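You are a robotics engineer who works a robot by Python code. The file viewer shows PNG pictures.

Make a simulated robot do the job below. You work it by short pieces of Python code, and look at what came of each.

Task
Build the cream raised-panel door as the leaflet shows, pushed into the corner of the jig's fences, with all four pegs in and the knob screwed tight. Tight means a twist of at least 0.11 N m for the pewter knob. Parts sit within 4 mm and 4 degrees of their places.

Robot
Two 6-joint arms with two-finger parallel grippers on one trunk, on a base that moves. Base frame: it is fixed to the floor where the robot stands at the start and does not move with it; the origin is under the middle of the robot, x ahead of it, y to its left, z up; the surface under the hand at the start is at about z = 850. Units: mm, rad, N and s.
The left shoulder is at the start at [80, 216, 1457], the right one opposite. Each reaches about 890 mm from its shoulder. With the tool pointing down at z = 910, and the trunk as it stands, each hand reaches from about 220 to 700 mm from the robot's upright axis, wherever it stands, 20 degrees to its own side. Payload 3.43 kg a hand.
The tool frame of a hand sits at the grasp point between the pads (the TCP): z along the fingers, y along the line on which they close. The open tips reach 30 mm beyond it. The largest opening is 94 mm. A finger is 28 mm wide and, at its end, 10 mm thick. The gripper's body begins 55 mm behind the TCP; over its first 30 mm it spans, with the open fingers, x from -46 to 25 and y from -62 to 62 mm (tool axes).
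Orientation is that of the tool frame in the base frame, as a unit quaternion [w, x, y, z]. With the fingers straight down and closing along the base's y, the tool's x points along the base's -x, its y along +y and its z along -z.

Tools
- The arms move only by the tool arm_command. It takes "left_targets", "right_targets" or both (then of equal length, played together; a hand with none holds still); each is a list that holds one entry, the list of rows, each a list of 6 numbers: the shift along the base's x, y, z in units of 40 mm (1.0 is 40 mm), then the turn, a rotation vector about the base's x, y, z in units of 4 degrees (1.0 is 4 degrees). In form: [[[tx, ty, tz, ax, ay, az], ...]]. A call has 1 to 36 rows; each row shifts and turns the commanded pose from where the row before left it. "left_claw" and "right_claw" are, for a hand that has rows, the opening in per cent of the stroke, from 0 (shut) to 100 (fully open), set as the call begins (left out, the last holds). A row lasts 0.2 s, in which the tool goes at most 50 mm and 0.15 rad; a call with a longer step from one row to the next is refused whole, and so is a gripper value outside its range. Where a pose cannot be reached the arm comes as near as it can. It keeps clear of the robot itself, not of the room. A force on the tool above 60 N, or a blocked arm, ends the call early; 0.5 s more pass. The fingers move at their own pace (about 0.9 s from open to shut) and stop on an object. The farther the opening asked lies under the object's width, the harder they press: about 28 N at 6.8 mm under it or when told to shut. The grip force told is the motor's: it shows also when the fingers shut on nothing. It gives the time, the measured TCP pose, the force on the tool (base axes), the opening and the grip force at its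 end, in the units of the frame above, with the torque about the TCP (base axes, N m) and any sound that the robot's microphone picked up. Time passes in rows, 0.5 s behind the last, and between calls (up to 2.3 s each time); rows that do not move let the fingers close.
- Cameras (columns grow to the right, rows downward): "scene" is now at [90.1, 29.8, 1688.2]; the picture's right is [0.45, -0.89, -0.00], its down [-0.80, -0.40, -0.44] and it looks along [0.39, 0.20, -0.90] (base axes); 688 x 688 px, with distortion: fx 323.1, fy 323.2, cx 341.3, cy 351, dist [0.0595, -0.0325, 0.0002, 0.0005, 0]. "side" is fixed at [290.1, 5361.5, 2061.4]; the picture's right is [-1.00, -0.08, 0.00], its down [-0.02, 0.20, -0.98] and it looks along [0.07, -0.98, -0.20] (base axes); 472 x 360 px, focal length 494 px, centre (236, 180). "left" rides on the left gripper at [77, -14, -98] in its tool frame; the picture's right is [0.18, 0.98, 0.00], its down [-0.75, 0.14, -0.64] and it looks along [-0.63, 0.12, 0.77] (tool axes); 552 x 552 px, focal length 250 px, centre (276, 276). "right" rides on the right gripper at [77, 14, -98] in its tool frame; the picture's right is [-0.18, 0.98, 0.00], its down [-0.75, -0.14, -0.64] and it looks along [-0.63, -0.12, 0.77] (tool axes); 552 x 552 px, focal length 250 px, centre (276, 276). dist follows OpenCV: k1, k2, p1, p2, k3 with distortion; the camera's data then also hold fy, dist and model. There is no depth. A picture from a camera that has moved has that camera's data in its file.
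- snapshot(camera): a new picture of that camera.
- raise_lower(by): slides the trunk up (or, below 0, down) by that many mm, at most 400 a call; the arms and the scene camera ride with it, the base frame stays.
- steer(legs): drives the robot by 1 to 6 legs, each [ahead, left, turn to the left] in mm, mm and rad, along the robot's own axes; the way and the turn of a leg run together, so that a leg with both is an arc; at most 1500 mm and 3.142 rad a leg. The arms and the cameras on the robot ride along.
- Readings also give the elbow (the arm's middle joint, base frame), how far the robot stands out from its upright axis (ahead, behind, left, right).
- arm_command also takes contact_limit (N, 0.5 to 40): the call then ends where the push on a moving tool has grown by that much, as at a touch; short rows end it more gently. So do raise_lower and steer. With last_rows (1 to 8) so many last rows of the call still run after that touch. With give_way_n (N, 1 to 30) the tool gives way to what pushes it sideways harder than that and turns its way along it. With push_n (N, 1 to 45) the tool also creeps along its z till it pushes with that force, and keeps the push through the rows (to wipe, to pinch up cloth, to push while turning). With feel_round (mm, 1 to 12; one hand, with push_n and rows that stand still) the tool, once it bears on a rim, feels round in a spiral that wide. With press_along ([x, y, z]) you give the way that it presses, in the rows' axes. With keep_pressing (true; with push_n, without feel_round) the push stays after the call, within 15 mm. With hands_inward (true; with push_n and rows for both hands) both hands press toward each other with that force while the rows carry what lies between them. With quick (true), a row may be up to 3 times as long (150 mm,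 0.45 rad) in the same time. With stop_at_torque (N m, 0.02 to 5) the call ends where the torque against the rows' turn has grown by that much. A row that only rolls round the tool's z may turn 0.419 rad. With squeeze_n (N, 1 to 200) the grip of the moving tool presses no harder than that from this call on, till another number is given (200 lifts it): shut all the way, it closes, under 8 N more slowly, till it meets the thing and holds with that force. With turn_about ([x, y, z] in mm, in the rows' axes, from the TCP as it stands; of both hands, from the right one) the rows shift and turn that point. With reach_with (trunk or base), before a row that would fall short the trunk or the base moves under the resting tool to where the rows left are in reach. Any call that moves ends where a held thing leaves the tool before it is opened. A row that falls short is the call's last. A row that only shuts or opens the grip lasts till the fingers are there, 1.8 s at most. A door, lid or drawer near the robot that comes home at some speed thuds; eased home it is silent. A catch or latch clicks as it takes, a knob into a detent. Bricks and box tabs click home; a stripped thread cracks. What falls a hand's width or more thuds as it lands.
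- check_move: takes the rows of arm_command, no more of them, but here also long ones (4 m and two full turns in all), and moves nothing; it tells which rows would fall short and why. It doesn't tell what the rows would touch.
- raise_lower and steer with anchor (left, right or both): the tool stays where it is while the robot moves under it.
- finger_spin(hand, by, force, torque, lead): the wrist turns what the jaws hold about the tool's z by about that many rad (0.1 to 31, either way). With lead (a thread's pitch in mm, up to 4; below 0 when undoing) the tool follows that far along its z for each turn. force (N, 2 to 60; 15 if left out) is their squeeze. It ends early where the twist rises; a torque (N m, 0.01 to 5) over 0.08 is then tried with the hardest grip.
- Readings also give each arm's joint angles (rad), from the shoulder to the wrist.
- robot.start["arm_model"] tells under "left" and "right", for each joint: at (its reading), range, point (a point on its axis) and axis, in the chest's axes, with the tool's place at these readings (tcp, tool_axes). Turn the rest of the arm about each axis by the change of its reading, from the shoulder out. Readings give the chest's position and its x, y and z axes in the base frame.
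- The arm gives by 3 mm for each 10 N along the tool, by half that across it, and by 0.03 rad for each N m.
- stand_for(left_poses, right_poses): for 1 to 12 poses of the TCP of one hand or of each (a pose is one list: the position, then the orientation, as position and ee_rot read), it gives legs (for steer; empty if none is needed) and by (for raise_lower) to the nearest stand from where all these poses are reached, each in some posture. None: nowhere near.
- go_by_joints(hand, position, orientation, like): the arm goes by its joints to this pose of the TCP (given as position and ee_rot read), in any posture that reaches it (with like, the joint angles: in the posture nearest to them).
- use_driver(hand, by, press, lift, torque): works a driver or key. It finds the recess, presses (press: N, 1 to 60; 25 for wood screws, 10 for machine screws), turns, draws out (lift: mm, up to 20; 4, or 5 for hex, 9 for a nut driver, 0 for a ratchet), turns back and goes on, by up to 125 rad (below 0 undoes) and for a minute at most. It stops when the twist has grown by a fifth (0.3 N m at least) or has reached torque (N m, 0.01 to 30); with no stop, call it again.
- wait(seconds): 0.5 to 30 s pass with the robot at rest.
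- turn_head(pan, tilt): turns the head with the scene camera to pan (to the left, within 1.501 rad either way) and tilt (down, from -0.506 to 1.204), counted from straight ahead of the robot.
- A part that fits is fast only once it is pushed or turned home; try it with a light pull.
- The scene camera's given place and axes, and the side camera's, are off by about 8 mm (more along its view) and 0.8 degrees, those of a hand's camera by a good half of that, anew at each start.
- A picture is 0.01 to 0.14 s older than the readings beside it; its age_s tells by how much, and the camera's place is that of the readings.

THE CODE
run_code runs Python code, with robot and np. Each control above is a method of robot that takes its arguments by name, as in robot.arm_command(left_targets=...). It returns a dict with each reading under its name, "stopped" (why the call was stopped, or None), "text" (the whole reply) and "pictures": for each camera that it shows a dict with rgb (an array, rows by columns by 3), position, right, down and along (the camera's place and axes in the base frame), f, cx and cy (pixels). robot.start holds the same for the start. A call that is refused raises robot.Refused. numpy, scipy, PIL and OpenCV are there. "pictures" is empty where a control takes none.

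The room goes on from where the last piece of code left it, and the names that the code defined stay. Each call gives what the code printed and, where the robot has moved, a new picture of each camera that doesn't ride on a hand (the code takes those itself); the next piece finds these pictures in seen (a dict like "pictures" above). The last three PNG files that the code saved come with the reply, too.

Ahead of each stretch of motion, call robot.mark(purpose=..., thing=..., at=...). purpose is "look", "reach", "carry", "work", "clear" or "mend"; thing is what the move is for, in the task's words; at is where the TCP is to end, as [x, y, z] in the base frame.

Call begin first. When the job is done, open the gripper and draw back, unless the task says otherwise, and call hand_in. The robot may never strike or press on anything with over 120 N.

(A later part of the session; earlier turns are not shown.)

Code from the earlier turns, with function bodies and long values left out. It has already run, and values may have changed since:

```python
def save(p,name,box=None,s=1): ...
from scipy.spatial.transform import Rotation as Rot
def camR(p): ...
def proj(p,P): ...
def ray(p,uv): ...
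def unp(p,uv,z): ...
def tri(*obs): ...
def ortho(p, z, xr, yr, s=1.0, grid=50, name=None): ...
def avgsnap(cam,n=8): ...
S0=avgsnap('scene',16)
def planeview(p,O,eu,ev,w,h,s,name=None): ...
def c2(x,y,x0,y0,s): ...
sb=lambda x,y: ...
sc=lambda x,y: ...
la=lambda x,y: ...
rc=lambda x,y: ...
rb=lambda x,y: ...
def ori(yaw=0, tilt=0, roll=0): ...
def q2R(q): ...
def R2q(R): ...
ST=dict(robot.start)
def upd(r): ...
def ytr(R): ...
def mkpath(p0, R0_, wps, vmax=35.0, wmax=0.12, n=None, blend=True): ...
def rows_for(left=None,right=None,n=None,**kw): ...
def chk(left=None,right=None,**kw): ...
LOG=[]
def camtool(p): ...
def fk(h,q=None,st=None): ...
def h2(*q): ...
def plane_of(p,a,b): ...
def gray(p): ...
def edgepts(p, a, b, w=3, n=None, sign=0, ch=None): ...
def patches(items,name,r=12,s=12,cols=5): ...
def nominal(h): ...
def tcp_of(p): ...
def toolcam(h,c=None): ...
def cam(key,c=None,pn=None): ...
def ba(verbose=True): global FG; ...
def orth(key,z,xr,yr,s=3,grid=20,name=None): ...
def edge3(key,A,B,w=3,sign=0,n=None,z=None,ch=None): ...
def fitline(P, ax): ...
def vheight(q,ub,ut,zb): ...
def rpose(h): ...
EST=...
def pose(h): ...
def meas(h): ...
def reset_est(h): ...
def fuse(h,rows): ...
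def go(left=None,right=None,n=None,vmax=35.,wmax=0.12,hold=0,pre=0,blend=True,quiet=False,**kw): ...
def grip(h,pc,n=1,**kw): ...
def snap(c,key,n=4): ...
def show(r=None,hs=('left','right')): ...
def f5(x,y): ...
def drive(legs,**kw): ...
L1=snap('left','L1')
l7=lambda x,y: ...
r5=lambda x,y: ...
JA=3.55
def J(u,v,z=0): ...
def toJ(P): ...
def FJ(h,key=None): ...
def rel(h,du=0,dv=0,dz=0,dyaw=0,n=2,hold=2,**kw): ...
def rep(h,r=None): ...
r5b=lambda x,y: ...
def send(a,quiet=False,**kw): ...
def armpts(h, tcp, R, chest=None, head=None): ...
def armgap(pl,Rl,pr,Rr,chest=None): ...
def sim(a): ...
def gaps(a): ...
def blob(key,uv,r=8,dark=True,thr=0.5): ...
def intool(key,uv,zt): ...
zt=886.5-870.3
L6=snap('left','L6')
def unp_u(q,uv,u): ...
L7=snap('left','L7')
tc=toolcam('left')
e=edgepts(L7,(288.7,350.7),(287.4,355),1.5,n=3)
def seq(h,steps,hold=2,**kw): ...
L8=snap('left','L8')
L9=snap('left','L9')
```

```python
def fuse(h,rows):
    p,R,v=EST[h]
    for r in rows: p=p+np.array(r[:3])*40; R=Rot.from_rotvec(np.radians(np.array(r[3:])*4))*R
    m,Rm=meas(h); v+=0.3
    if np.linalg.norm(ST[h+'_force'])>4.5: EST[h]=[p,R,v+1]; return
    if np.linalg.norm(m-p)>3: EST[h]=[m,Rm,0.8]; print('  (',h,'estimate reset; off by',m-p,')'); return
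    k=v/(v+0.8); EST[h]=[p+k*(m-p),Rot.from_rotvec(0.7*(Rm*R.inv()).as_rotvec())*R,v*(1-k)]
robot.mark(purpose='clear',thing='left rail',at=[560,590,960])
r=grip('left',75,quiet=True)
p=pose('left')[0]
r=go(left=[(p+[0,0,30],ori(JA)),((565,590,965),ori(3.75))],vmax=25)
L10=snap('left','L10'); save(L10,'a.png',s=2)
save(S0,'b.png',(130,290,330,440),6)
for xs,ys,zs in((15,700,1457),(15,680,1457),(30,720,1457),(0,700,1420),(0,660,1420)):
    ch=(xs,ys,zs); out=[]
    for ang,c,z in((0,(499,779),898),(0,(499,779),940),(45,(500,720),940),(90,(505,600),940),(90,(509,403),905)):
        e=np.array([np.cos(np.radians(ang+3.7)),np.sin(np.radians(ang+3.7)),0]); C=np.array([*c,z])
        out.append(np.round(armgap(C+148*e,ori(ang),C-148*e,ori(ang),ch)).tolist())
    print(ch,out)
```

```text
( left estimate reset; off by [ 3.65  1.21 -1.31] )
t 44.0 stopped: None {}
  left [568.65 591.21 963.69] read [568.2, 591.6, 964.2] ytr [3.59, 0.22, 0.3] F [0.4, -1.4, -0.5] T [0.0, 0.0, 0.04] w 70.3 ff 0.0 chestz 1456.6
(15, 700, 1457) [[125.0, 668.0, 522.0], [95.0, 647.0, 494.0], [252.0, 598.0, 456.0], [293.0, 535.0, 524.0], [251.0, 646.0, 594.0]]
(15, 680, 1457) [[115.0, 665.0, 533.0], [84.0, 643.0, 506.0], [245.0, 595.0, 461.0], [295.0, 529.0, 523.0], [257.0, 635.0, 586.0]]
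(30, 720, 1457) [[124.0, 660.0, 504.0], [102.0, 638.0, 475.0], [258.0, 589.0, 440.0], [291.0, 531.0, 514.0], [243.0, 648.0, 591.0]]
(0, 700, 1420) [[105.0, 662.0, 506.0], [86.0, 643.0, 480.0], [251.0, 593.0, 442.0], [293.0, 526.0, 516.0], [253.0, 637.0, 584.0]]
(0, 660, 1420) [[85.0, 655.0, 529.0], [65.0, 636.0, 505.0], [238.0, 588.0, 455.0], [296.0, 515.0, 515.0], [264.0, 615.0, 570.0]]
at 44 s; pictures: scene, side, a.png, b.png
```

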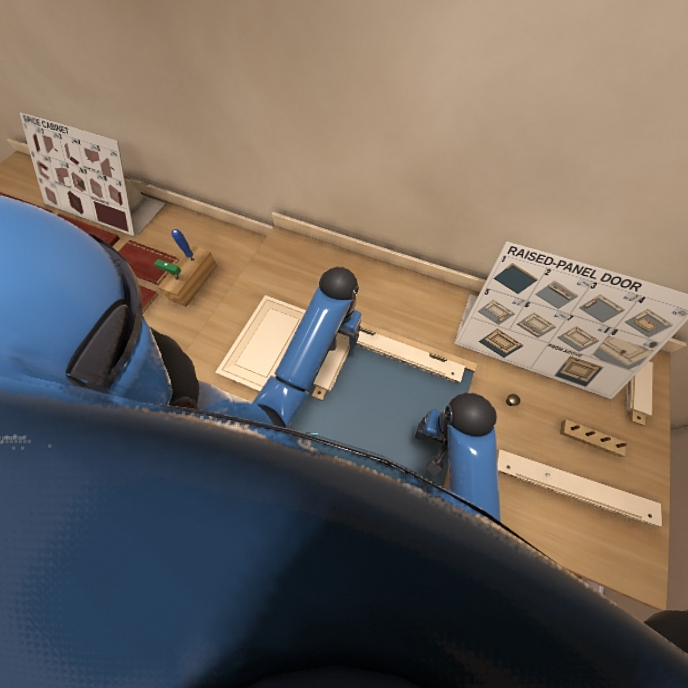

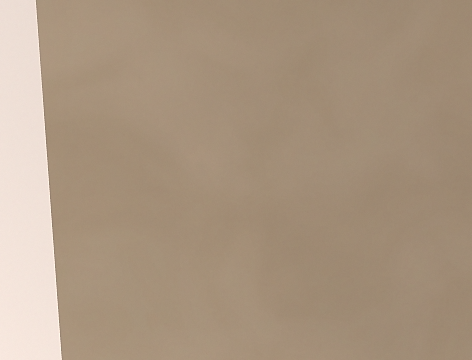

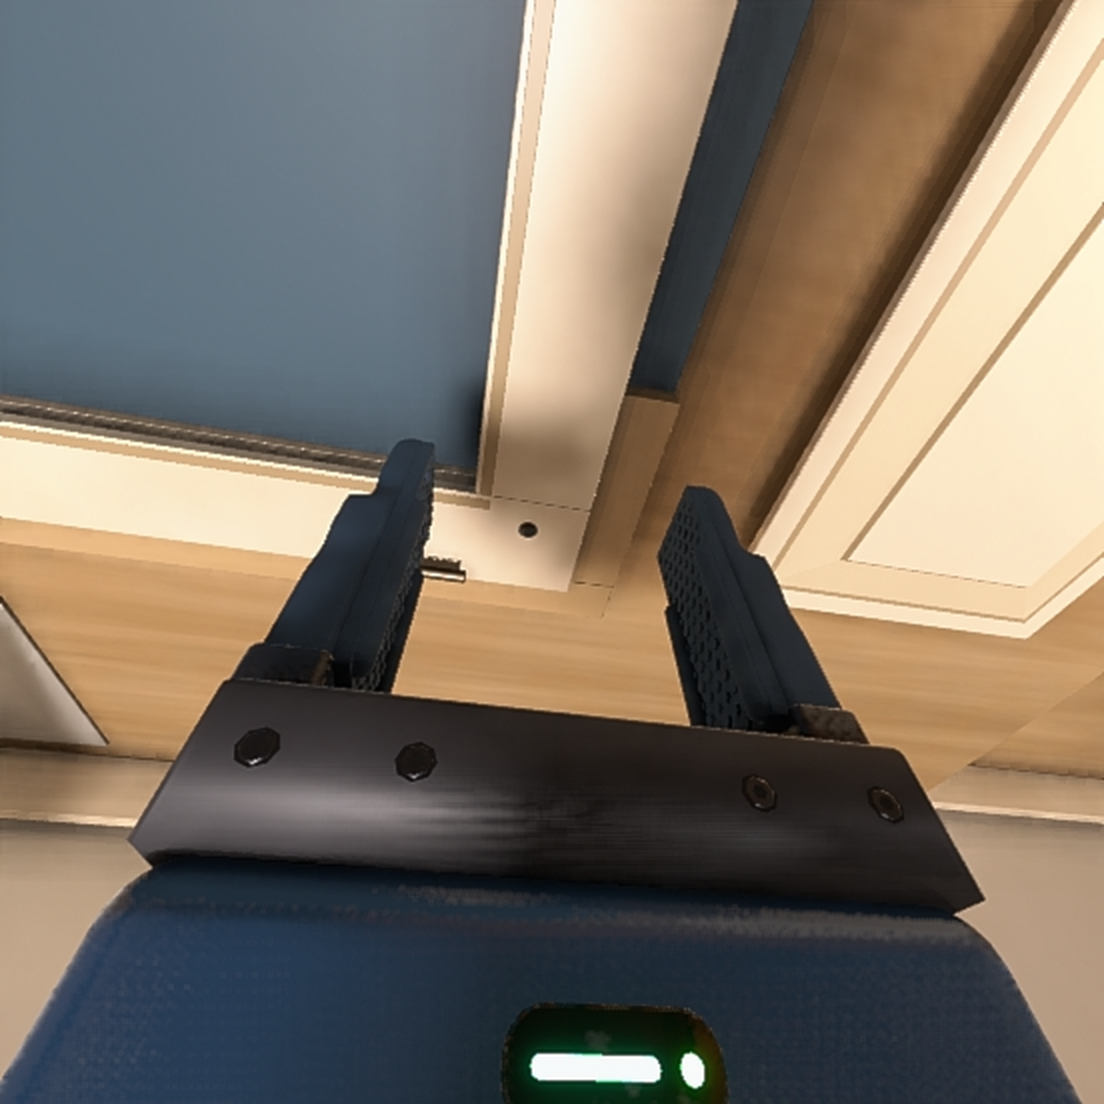

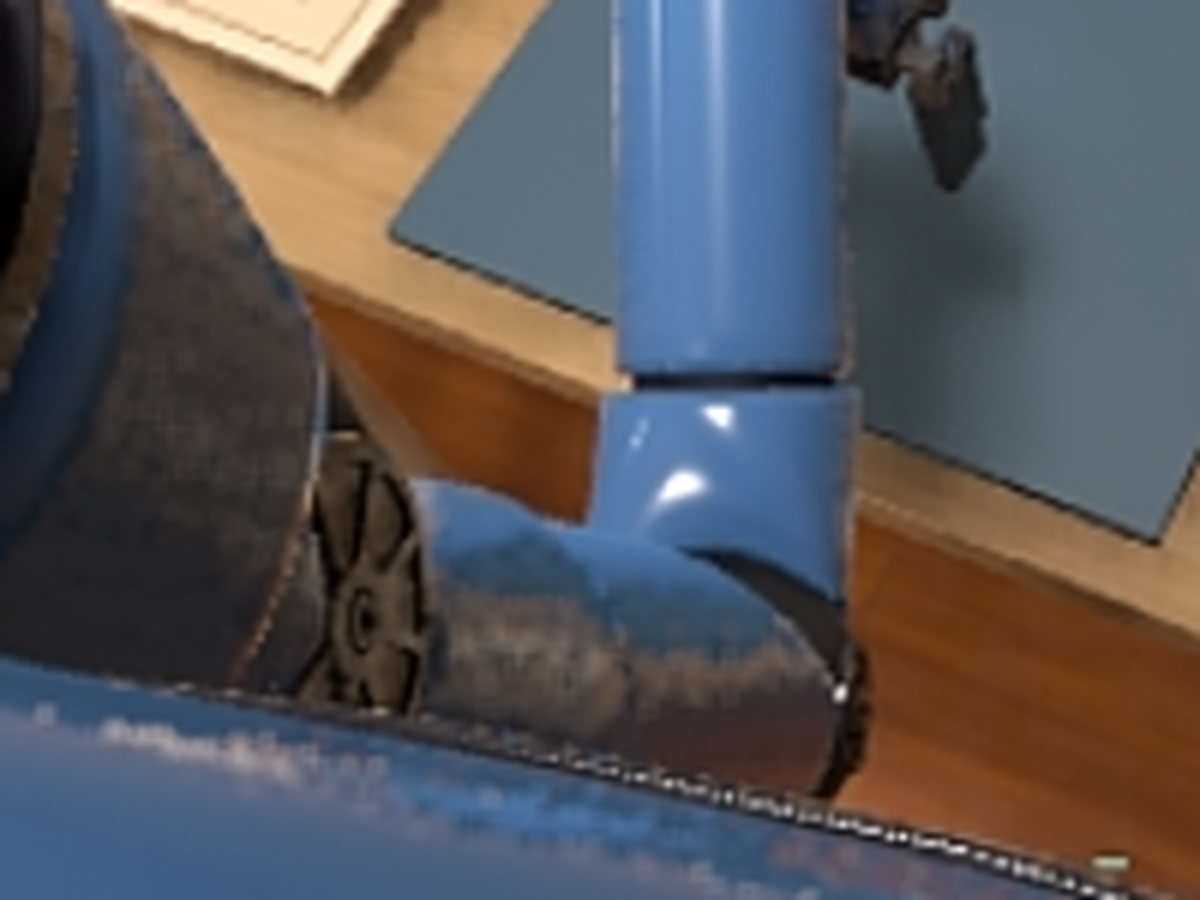

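```python
q=cam('S0')
print('right leg foot',toJ(unp(q,c2(458,478,300,350,4),0)),unp(q,c2(458,478,300,350,4),0))
print('table front right',toJ(unp(q,c2(805,468,300,350,4),850.5)))
print('seam',toJ(unp(cam('L1'),[h2(1104,237),h2(845,607)],850.5)))
for z in(0,200,400,600): print(z,unp(q,[c2(325,345,130,290,6),c2(440,480,130,290,6)],z))
# panel outline
S5=snap('scene','S5',8)
q=cam('L1'); zp=879.0
for nm,a,b in(('right',(157,10),(180,205)),('left',(457,10),(366,235)),('far',(200,261),(340,274.5))):
    P=unp(q,edgepts(L1,a,b,2.5),zp); print(nm,fitline(P,0 if nm=='far' else 1))
orth('S5',879,(330,680),(660,900),3.5,20,'a.png'); orth('L1',879,(430,680),(660,900),4,20,'b.png');
e=edgepts(L6,c2(660,290,380,80,4),c2(150,935,380,80,4),2); e2=edgepts(L6,c2(660,232,380,80,4),c2(150,900,380,80,4),2,sign=0)
print(fitline(unp(cam('L6'),e,879),1))
for z in(875,874,873,872): print(z,fitline(unp(cam('L6'),e2,z),1))
```

```text
right leg foot [-305.86 -826.82    0.  ] [ 402.52 -226.47    0.  ]
table front right [-367.28 -882.96  850.5 ]
seam [[-172.05  385.05  850.5 ]
 [  46.75  387.55  850.5 ]]
0 [[ 433.43 1207.38   -0.  ]
 [ 367.75 1024.05    0.  ]]
200 [[ 392.23 1068.37  200.  ]
 [ 334.28  906.63  200.  ]]
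400 [[351.04 929.36 400.  ]
 [300.82 789.2  400.  ]]
600 [[309.84 790.36 600.  ]
 [267.36 671.78 600.  ]]
right {'at': np.float64(510.9), 'val': np.float64(692.7), 'deg': np.float64(3.43), 'rms': np.float64(0.01)}
left {'at': np.float64(489.3), 'val': np.float64(866.45), 'deg': np.float64(3.61), 'rms': np.float64(0.04)}
far {'at': np.float64(788.1), 'val': np.float64(635.85), 'deg': np.float64(3.71), 'rms': np.float64(0.1)}
{'at': np.float64(457.4), 'val': np.float64(687.9), 'deg': np.float64(3.77), 'rms': np.float64(0.04)}
875 {'at': np.float64(452.7), 'val': np.float64(687.27), 'deg': np.float64(3.54), 'rms': np.float64(0.02)}
874 {'at': np.float64(453.0), 'val': np.float64(688.25), 'deg': np.float64(3.54), 'rms': np.float64(0.02)}
873 {'at': np.float64(453.3), 'val': np.float64(689.23), 'deg': np.float64(3.54), 'rms': np.float64(0.02)}
872 {'at': np.float64(453.7), 'val': np.float64(690.21), 'deg': np.float64(3.54), 'rms': np.float64(0.02)}
at 44 s; pictures: a.png, b.png
```

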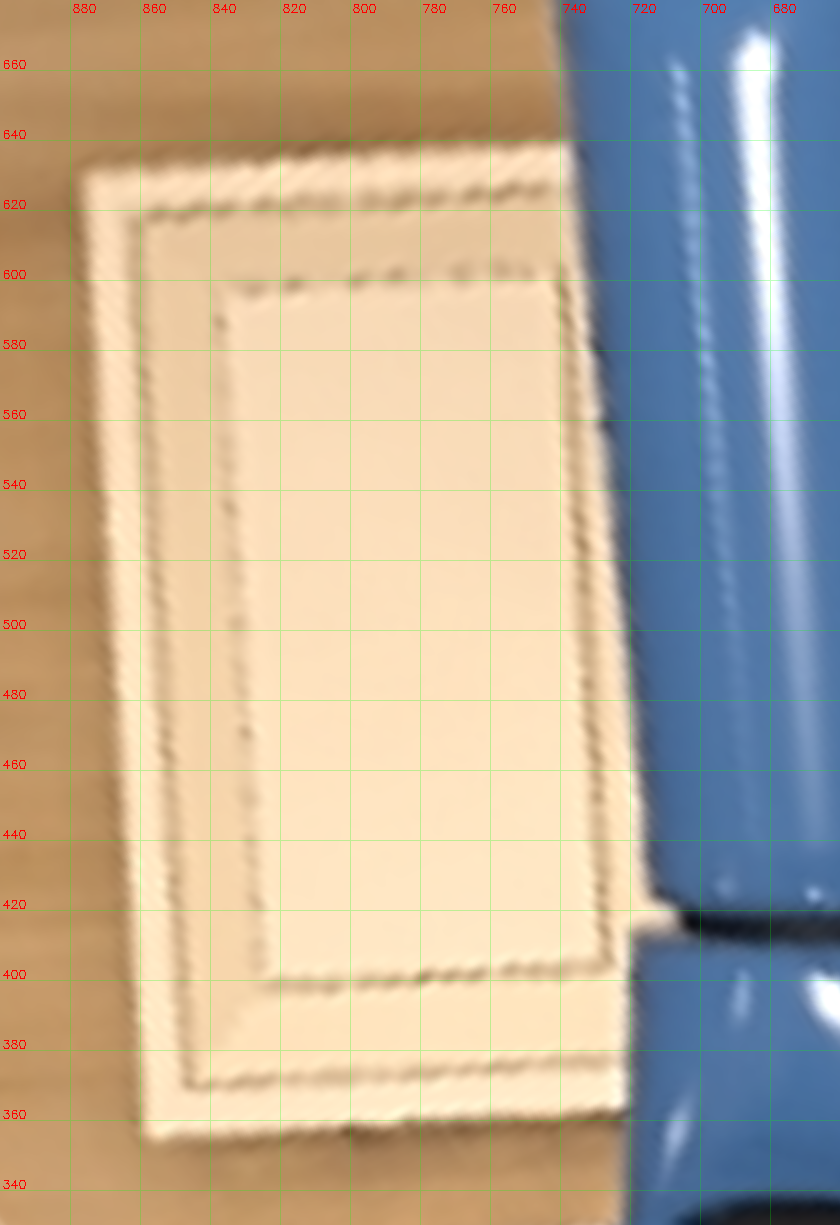

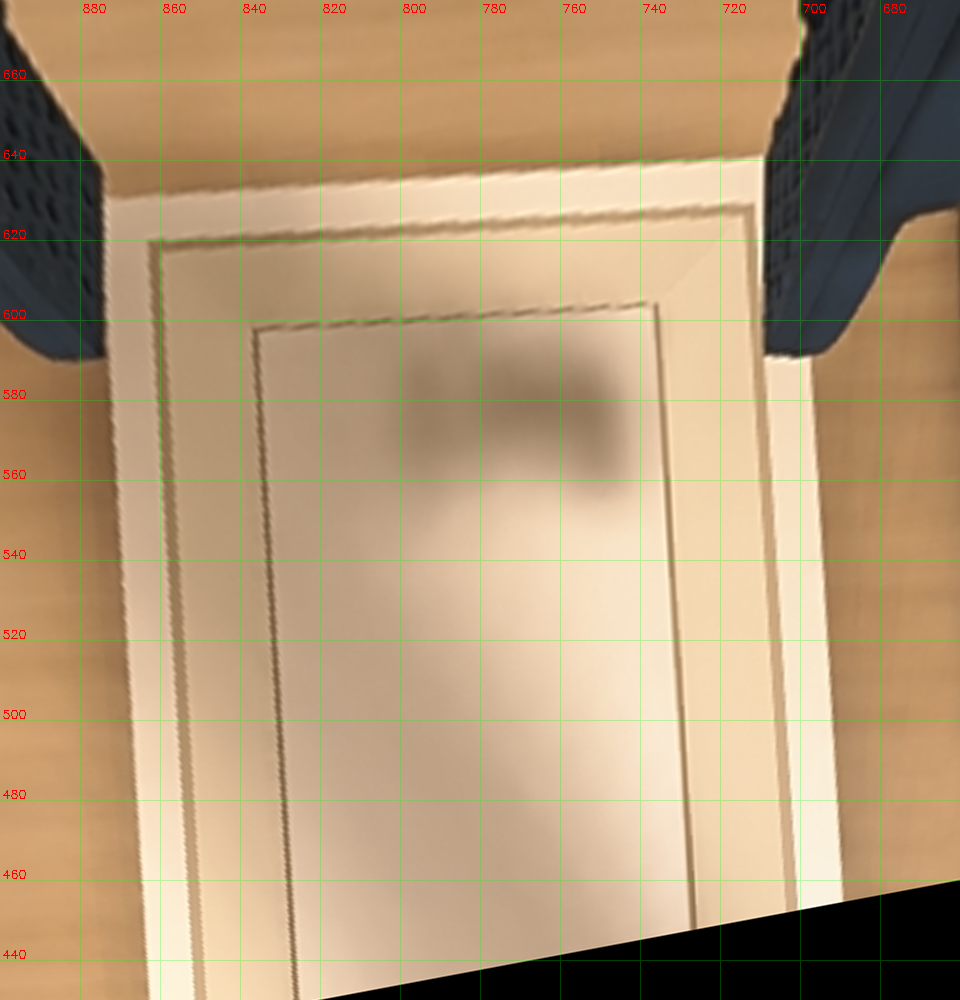

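```python
robot.mark(purpose='reach',thing='panel',at=[655,795,899])
c=np.array(ST['chest position']); r=drive([[float(20-c[0]),float(708-c[1]),0]])
L11=snap('left','L11'); R9=snap('right','R9'); S6=snap('scene','S6',8)
save(L11,'a.png',s=2); save(R9,'b.png',s=2)
```

```text
t 47.3 stopped: None {}
  left [465.8  918.69 965.07] read [465.8, 918.8, 965.2] ytr [3.44, 0.3, 0.1] F [0.1, 0.4, 0.1] T [-0.03, 0.0, -0.05] w 70.3 ff 0.0 chestz 1456.1
  right [335.92 601.1  950.76] read [335.8, 601.8, 951.5] ytr [4.15, 0.53, -0.8] F [0.3, 0.4, -0.4] T [0.01, -0.03, 0.0] w 70.3 ff 0.1 chestz 1456.1
[24.3, 708.6, -0.0] [23.6, 711.9, 1456.1] [1.0, 0.0007, 0.0003] [488.0, 394.0, 353.0, 349.0]
at 47 s; pictures: scene, side, a.png, b.png
```

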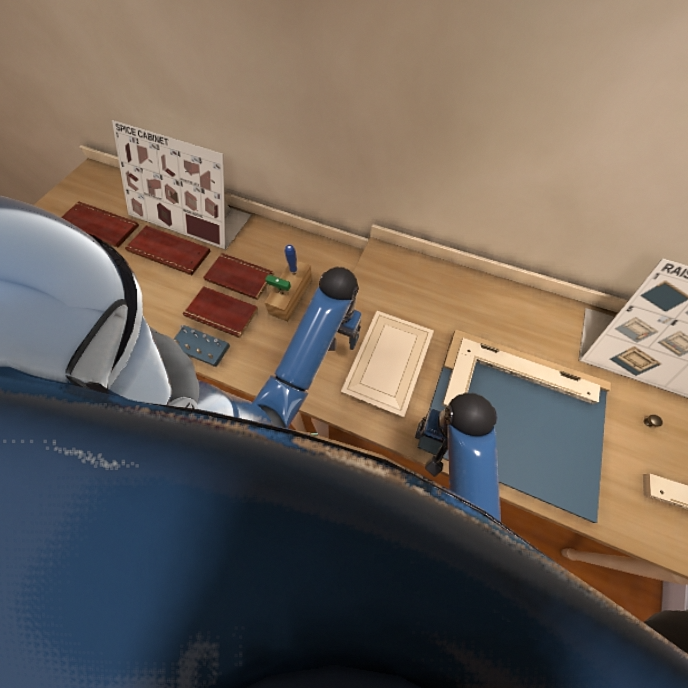

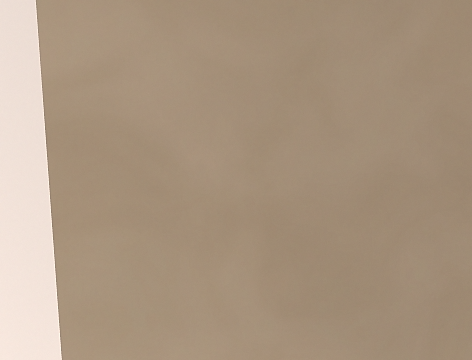

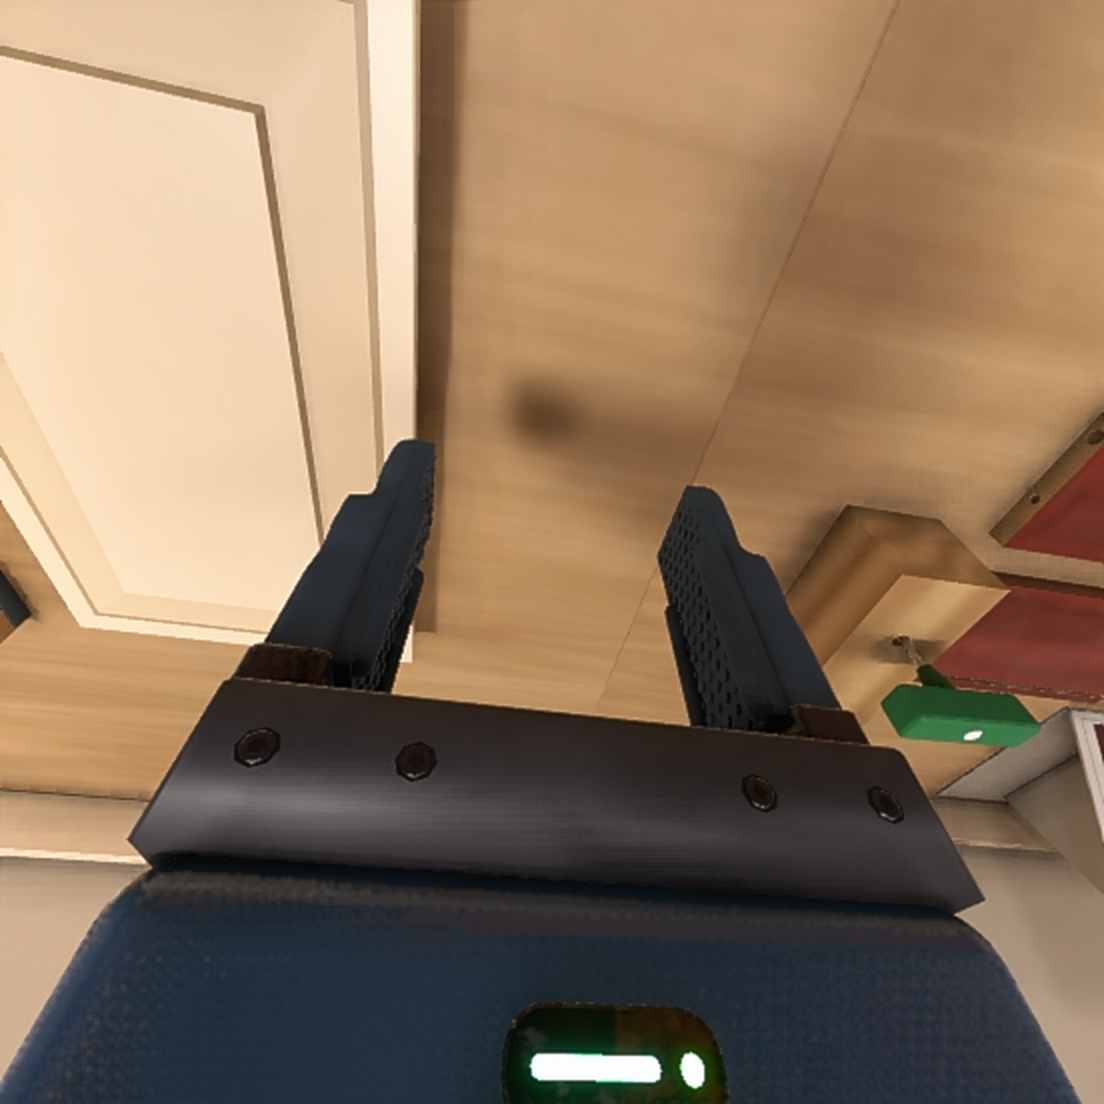

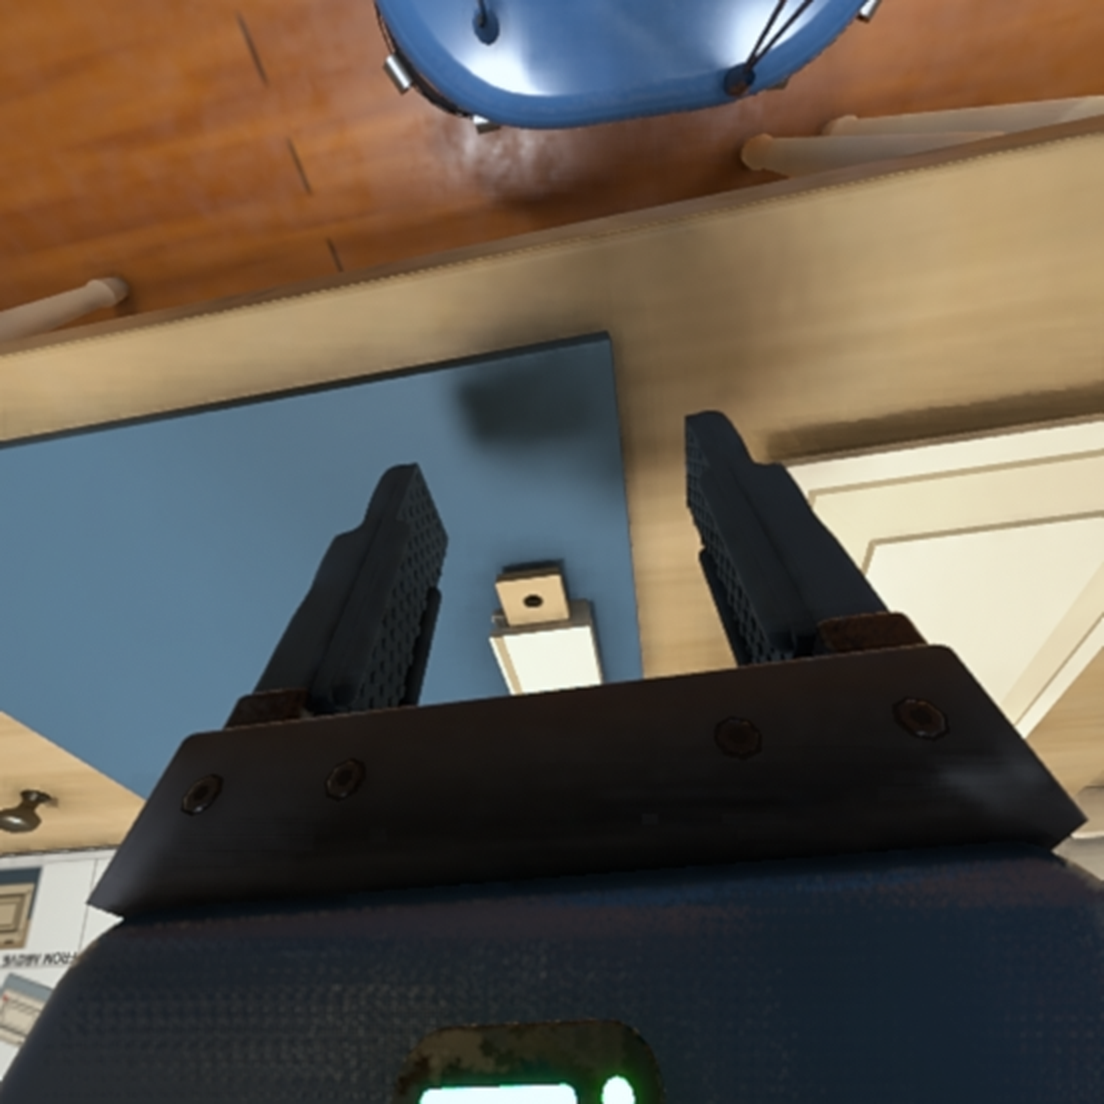

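```python
q=cam('R9')
e=edgepts(R9,(402,232),(548,209),2.5,sign=1)
for z in(877,879,881): print(z,'near',fitline(unp(q,e,z),0), 'L11 left',fitline(unp(cam('L11'),edgepts(L11,(207.5,10),(206.5,210),2.5,sign=-1),z),1),'L1 left',fitline(unp(cam('L1'),edgepts(L1,(457,10),(366,235),2.5),z),1),'L1 right',fitline(unp(cam('L1'),edgepts(L1,(157,10),(180,205),2.5),z),1),'L6 right',fitline(unp(cam('L6'),edgepts(L6,c2(660,290,380,80,4),c2(150,935,380,80,4),2),z),1))
print('base front',unp(q,[h2(520,127),h2(600,122),h2(730,100),h2(800,60),h2(850,20)],250), 'leg',unp(q,h2(757,155),0))
save(R9,'a.png',(370,180,552,380),6)
```

```text
877 near {'at': np.float64(742.1), 'val': np.float64(364.14), 'deg': np.float64(3.66), 'rms': np.float64(0.05)} L11 left {'at': np.float64(418.7), 'val': np.float64(859.99), 'deg': np.float64(3.18), 'rms': np.float64(0.03)} L1 left {'at': np.float64(489.5), 'val': np.float64(867.41), 'deg': np.float64(3.61), 'rms': np.float64(0.04)} L1 right {'at': np.float64(511.2), 'val': np.float64(692.03), 'deg': np.float64(3.43), 'rms': np.float64(0.01)} L6 right {'at': np.float64(458.2), 'val': np.float64(689.94), 'deg': np.float64(3.77), 'rms': np.float64(0.04)}
879 near {'at': np.float64(740.5), 'val': np.float64(362.88), 'deg': np.float64(3.66), 'rms': np.float64(0.05)} L11 left {'at': np.float64(418.3), 'val': np.float64(860.41), 'deg': np.float64(3.18), 'rms': np.float64(0.03)} L1 left {'at': np.float64(489.3), 'val': np.float64(866.45), 'deg': np.float64(3.61), 'rms': np.float64(0.04)} L1 right {'at': np.float64(510.9), 'val': np.float64(692.7), 'deg': np.float64(3.43), 'rms': np.float64(0.01)} L6 right {'at': np.float64(457.4), 'val': np.float64(687.9), 'deg': np.float64(3.77), 'rms': np.float64(0.04)}
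881 near {'at': np.float64(738.9), 'val': np.float64(361.62), 'deg': np.float64(3.66), 'rms': np.float64(0.05)} L11 left {'at': np.float64(417.9), 'val': np.float64(860.82), 'deg': np.float64(3.18), 'rms': np.float64(0.03)} L1 left {'at': np.float64(489.2), 'val': np.float64(865.49), 'deg': np.float64(3.61), 'rms': np.float64(0.04)} L1 right {'at': np.float64(510.5), 'val': np.float64(693.38), 'deg': np.float64(3.43), 'rms': np.float64(0.01)} L6 right {'at': np.float64(456.7), 'val': np.float64(685.87), 'deg': np.float64(3.77), 'rms': np.float64(0.04)}
base front [[256.58 568.06 250.  ]
 [262.86 664.22 250.  ]
 [260.42 816.94 250.  ]
 [235.09 891.63 250.  ]
 [209.12 939.32 250.  ]] leg [333.38 934.28   0.  ]
at 47 s; pictures: a.png
```

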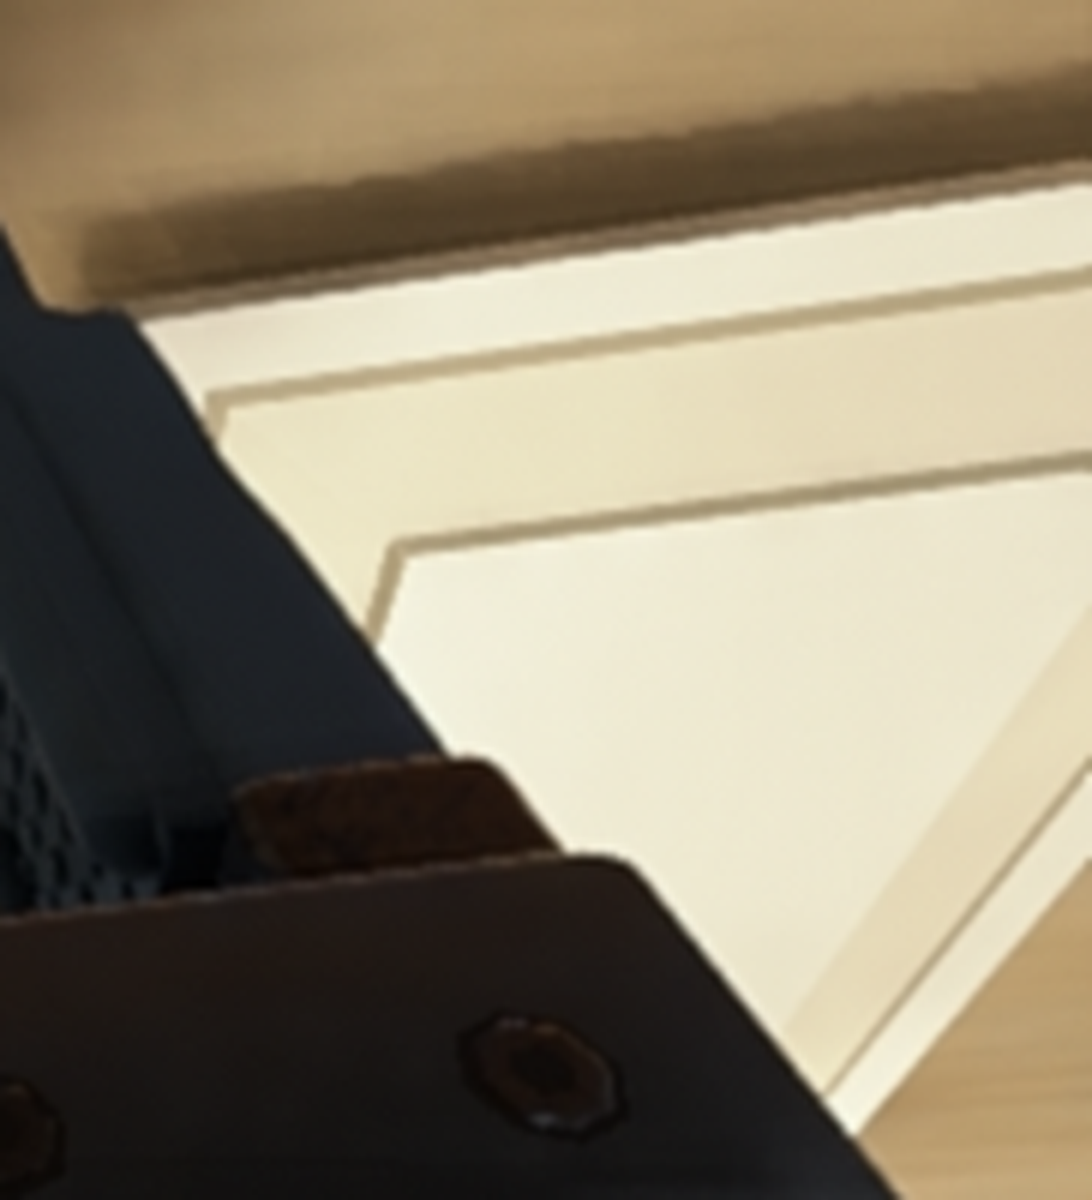

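```python
PA=3.58; PC=np.array([498.4,779.6,0])
def Pn(a,b,z): t=np.radians(PA); return PC+np.array([a*np.cos(t)-b*np.sin(t),a*np.sin(t)+b*np.cos(t),z])
RL=ori(PA,-3); RR=ori(PA,3)
WL=[((600,850,950),ori(PA,-2)),(Pn(158,10,922),RL)]; WR=[((335,715,942),ori(PA,2)),(Pn(-158,-10,922),RR)]
a=rows_for(WL+[(Pn(158,10,899),RL)],WR+[(Pn(-158,-10,899),RR)]); print(gaps(a)); t=robot.check_move(**a)['text']; print(t)
if t.startswith('every row'):
    r=go(WL,WR,vmax=30)
    L12=snap('left','L12'); R10=snap('right','R10'); save(L12,'a.png',s=2); save(R10,'b.png',s=2)
```

```text
[318. 306. 279. 247. 215. 185. 156. 141. 153. 166.]
every row is in reach
t 49.7 stopped: None {}
  left [655.16 798.96 921.69] read [654.6, 799.2, 921.7] ytr [3.57, -3.06, 0.12] F [0.3, -0.3, 0.6] T [0.02, -0.01, 0.01] w 70.3 ff 0.2 chestz 1456.4
  right [341.43 759.49 922.67] read [341.5, 759.0, 923.6] ytr [3.59, 2.98, 0.06] F [-0.1, -0.3, 0.0] T [0.0, -0.03, -0.01] w 70.3 ff 0.1 chestz 1456.4
at 50 s; pictures: scene, side, a.png, b.png
```

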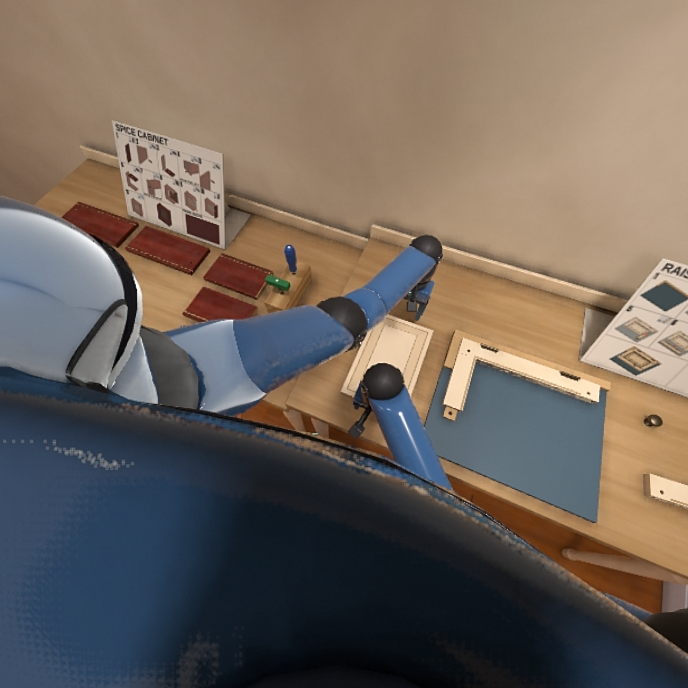

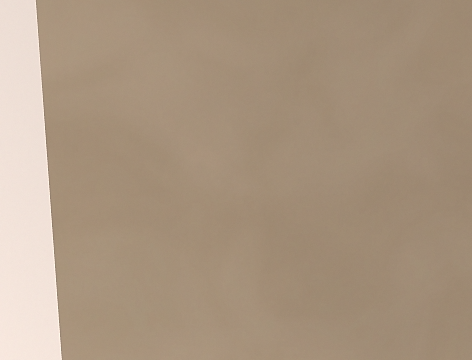

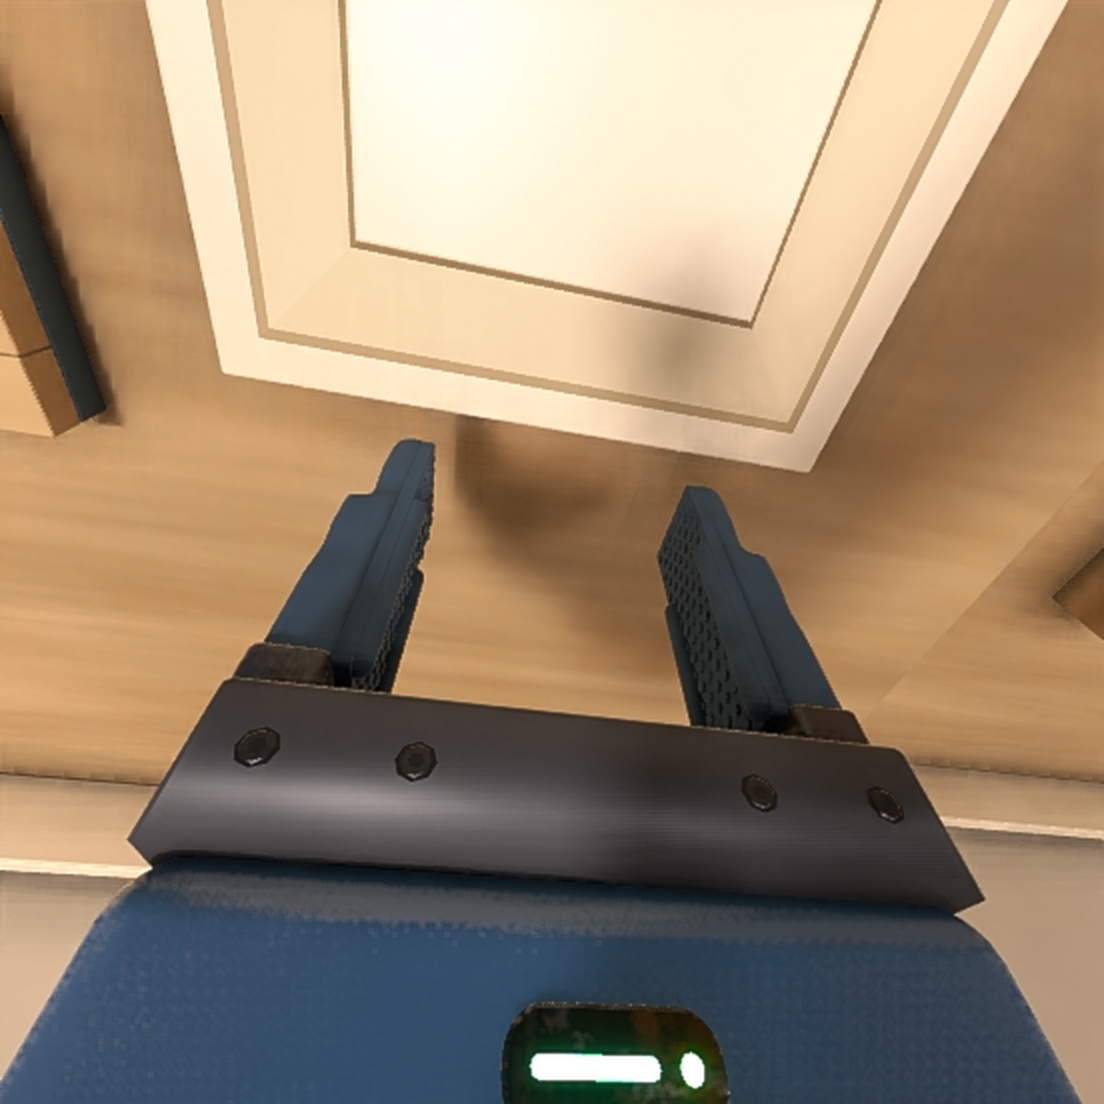

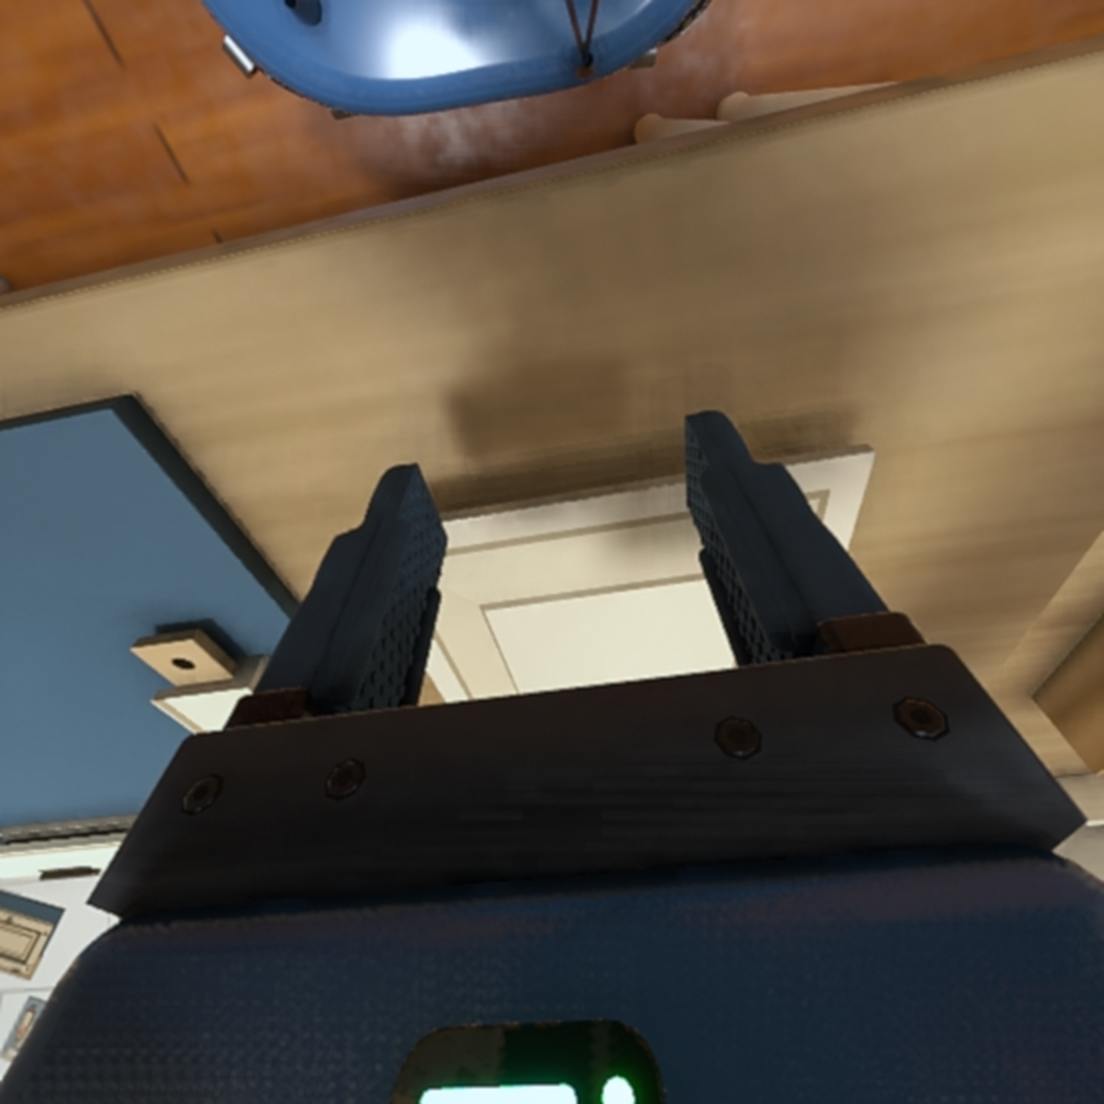

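```python
def toP(P):
    t=np.radians(PA); P=np.asarray(P,float); d=P[...,:2]-PC[:2]
    return np.stack([d[...,0]*np.cos(t)+d[...,1]*np.sin(t),-d[...,0]*np.sin(t)+d[...,1]*np.cos(t),P[...,2]],-1)
E12=[edgepts(L12,(74,8),(109,178),2.5),edgepts(L12,(531,8),(408,228),2.5),edgepts(L12,(120,188),(395,235),2.5)]
E1=[edgepts(L1,(157,10),(180,205),2.5),edgepts(L1,(457,10),(366,235),2.5),edgepts(L1,(200,261),(340,274.5),2.5)]
E10=[edgepts(R10,(228,259.5),(338,243),2,sign=1),edgepts(R10,(228,256),(338,239.5),1.2,sign=1)]
for z in(877,879,881):
    a=[toP(unp(cam('L12'),e,z)).mean(0) for e in E12]; b=[toP(unp(cam('L1'),e,z)).mean(0) for e in E1]
    print(z,'w12',a[1][1]-a[0][1],'w1',b[1][1]-b[0][1],'mid',(a[1][1]+a[0][1])/2,'far',a[2][0],b[2][0],'near',toP(unp(cam('R10'),E10[0],z)).mean(0)[0])
print(fitline(toP(unp(cam('L12'),E12[2],879)),0),fitline(toP(unp(cam('R10'),E10[0],879)),0))
for z in(875,874,873,872): print(z,toP(unp(cam('R10'),E10[1],z)).mean(0)[0])
print(toP(pose('left')[0]),toP(pose('right')[0]))
save(R10,'a.png',(330,200,450,290),10)
```

```text
877 w12 177.88551526982778 w1 176.39684677743486 mid 0.52870035686243 far 139.75345846390158 139.27384670539422 near -135.99270046727307
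879 w12 175.40053391518296 w1 174.75574549356514 mid 0.42858701873286975 far 138.9193910396444 137.7155335137534 near -137.49516825571527
881 w12 172.91555256053817 w1 173.11464420969537 mid 0.3284736806032953 far 138.08532361538715 136.1572203221126 near -138.99763604415747
{'at': np.float64(-4.0), 'val': np.float64(138.92), 'deg': np.float64(0.09), 'rms': np.float64(0.05)} {'at': np.float64(-10.4), 'val': np.float64(-137.5), 'deg': np.float64(0.07), 'rms': np.float64(0.07)}
875 -138.2197115347772
874 -137.4958668747072
873 -136.77202221463725
872 -136.04817755456725
[157.66   9.53 921.69] [-157.92  -10.26  922.67]
at 50 s; pictures: a.png
```

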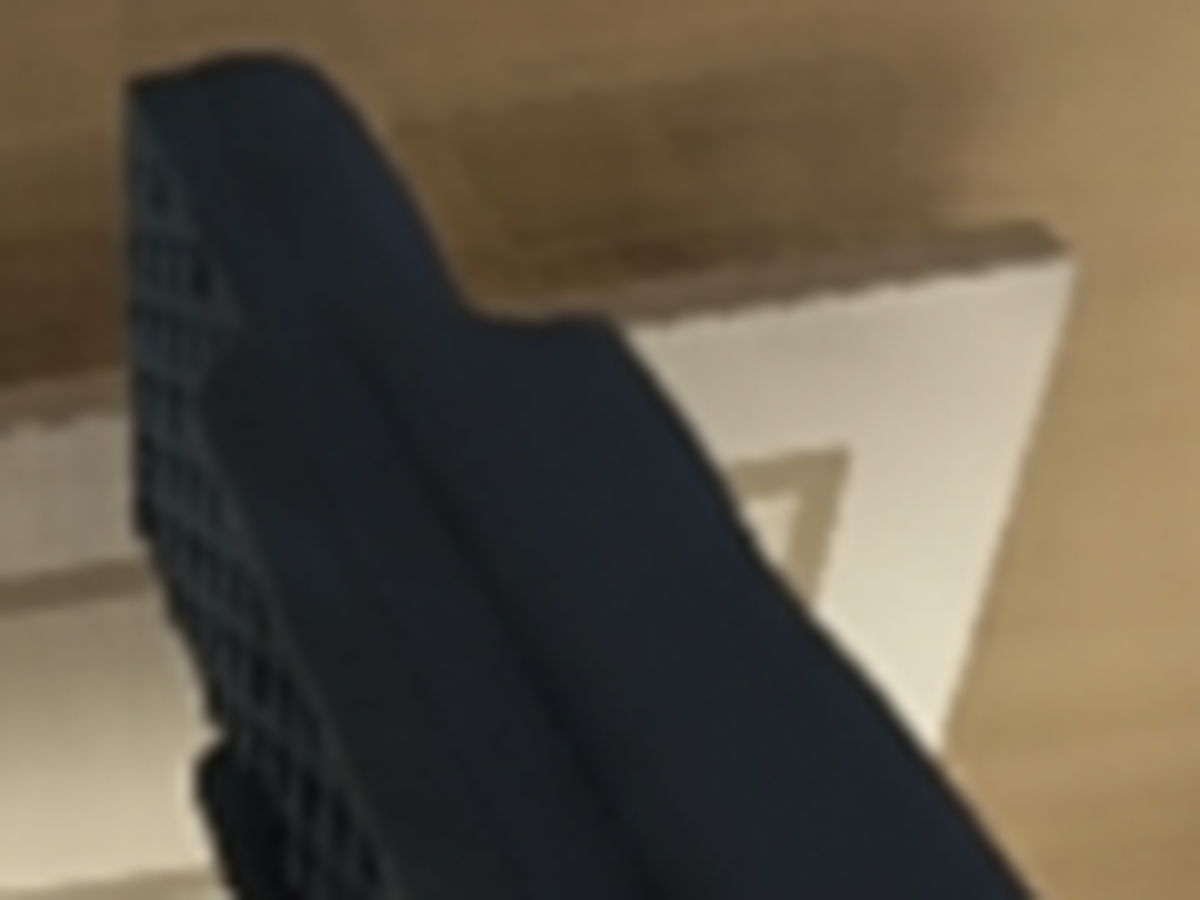

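```python
r=go([(Pn(157,10,899.3),RL)],[(Pn(-156,-10,899.3),RR)],vmax=10,contact_limit=6)
def both(rows,push=18,**kw):
    pl,pr=meas('left')[0],meas('right')[0]
    r=send({'left_targets':[rows],'right_targets':[rows]},hands_inward=True,push_n=push,turn_about=((pl-pr)/2).tolist(),**kw)
    print([l for l in r['text'].split('\n') if not any(l.startswith(k) for k in robot.start) and 'allow' not in l]); return r
if not r['stopped']:
    robot.mark(purpose='carry',thing='panel',at=J(-175,-370,905).tolist())
    r=both([[0.]*6]*4)
    print(toP(pose('left')[0]),toP(pose('right')[0]))
L13=snap('left','L13'); R11=snap('right','R11'); save(L13,'a.png',s=2); save(R11,'b.png',s=2)
```

```text
t 51.2 stopped: None {}
  left [654.01 799.33 899.07] read [653.4, 800.0, 899.4] ytr [3.56, -3.03, 0.06] F [0.5, 0.1, 0.2] T [0.02, 0.03, -0.02] w 70.3 ff 0.1 chestz 1456.4
  right [343.2  760.03 898.84] read [344.6, 759.7, 898.8] ytr [3.55, 3.0, 0.09] F [0.7, 0.7, 0.4] T [0.02, 0.02, -0.03] w 70.3 ff 0.0 chestz 1456.4
t 52.3 stopped: None {'left_mean force': [13.12, 1.81, -0.57], 'right_mean force': [-14.53, -0.73, 2.69]}
  left [651.29 799.24 901.18] read [650.2, 799.6, 901.1] ytr [3.63, -1.52, 0.24] F [16.9, 3.3, -1.7] T [0.08, -0.39, 0.0] w 70.3 ff 0.0 chestz 1456.4
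  right [347.12 761.47 899.56] read [346.7, 761.7, 901.1] ytr [3.71, 1.65, 0.09] F [-18.1, -1.4, 3.6] T [0.05, 0.44, 0.01] w 70.3 ff 0.1 chestz 1456.4
['left_mean force: [13.12, 1.81, -0.57]', 'right_mean force: [-14.53, -0.73, 2.69]']
[153.82  10.06 901.18] [-152.12   -8.64  899.56]
at 52 s; pictures: scene, side, a.png, b.png
```

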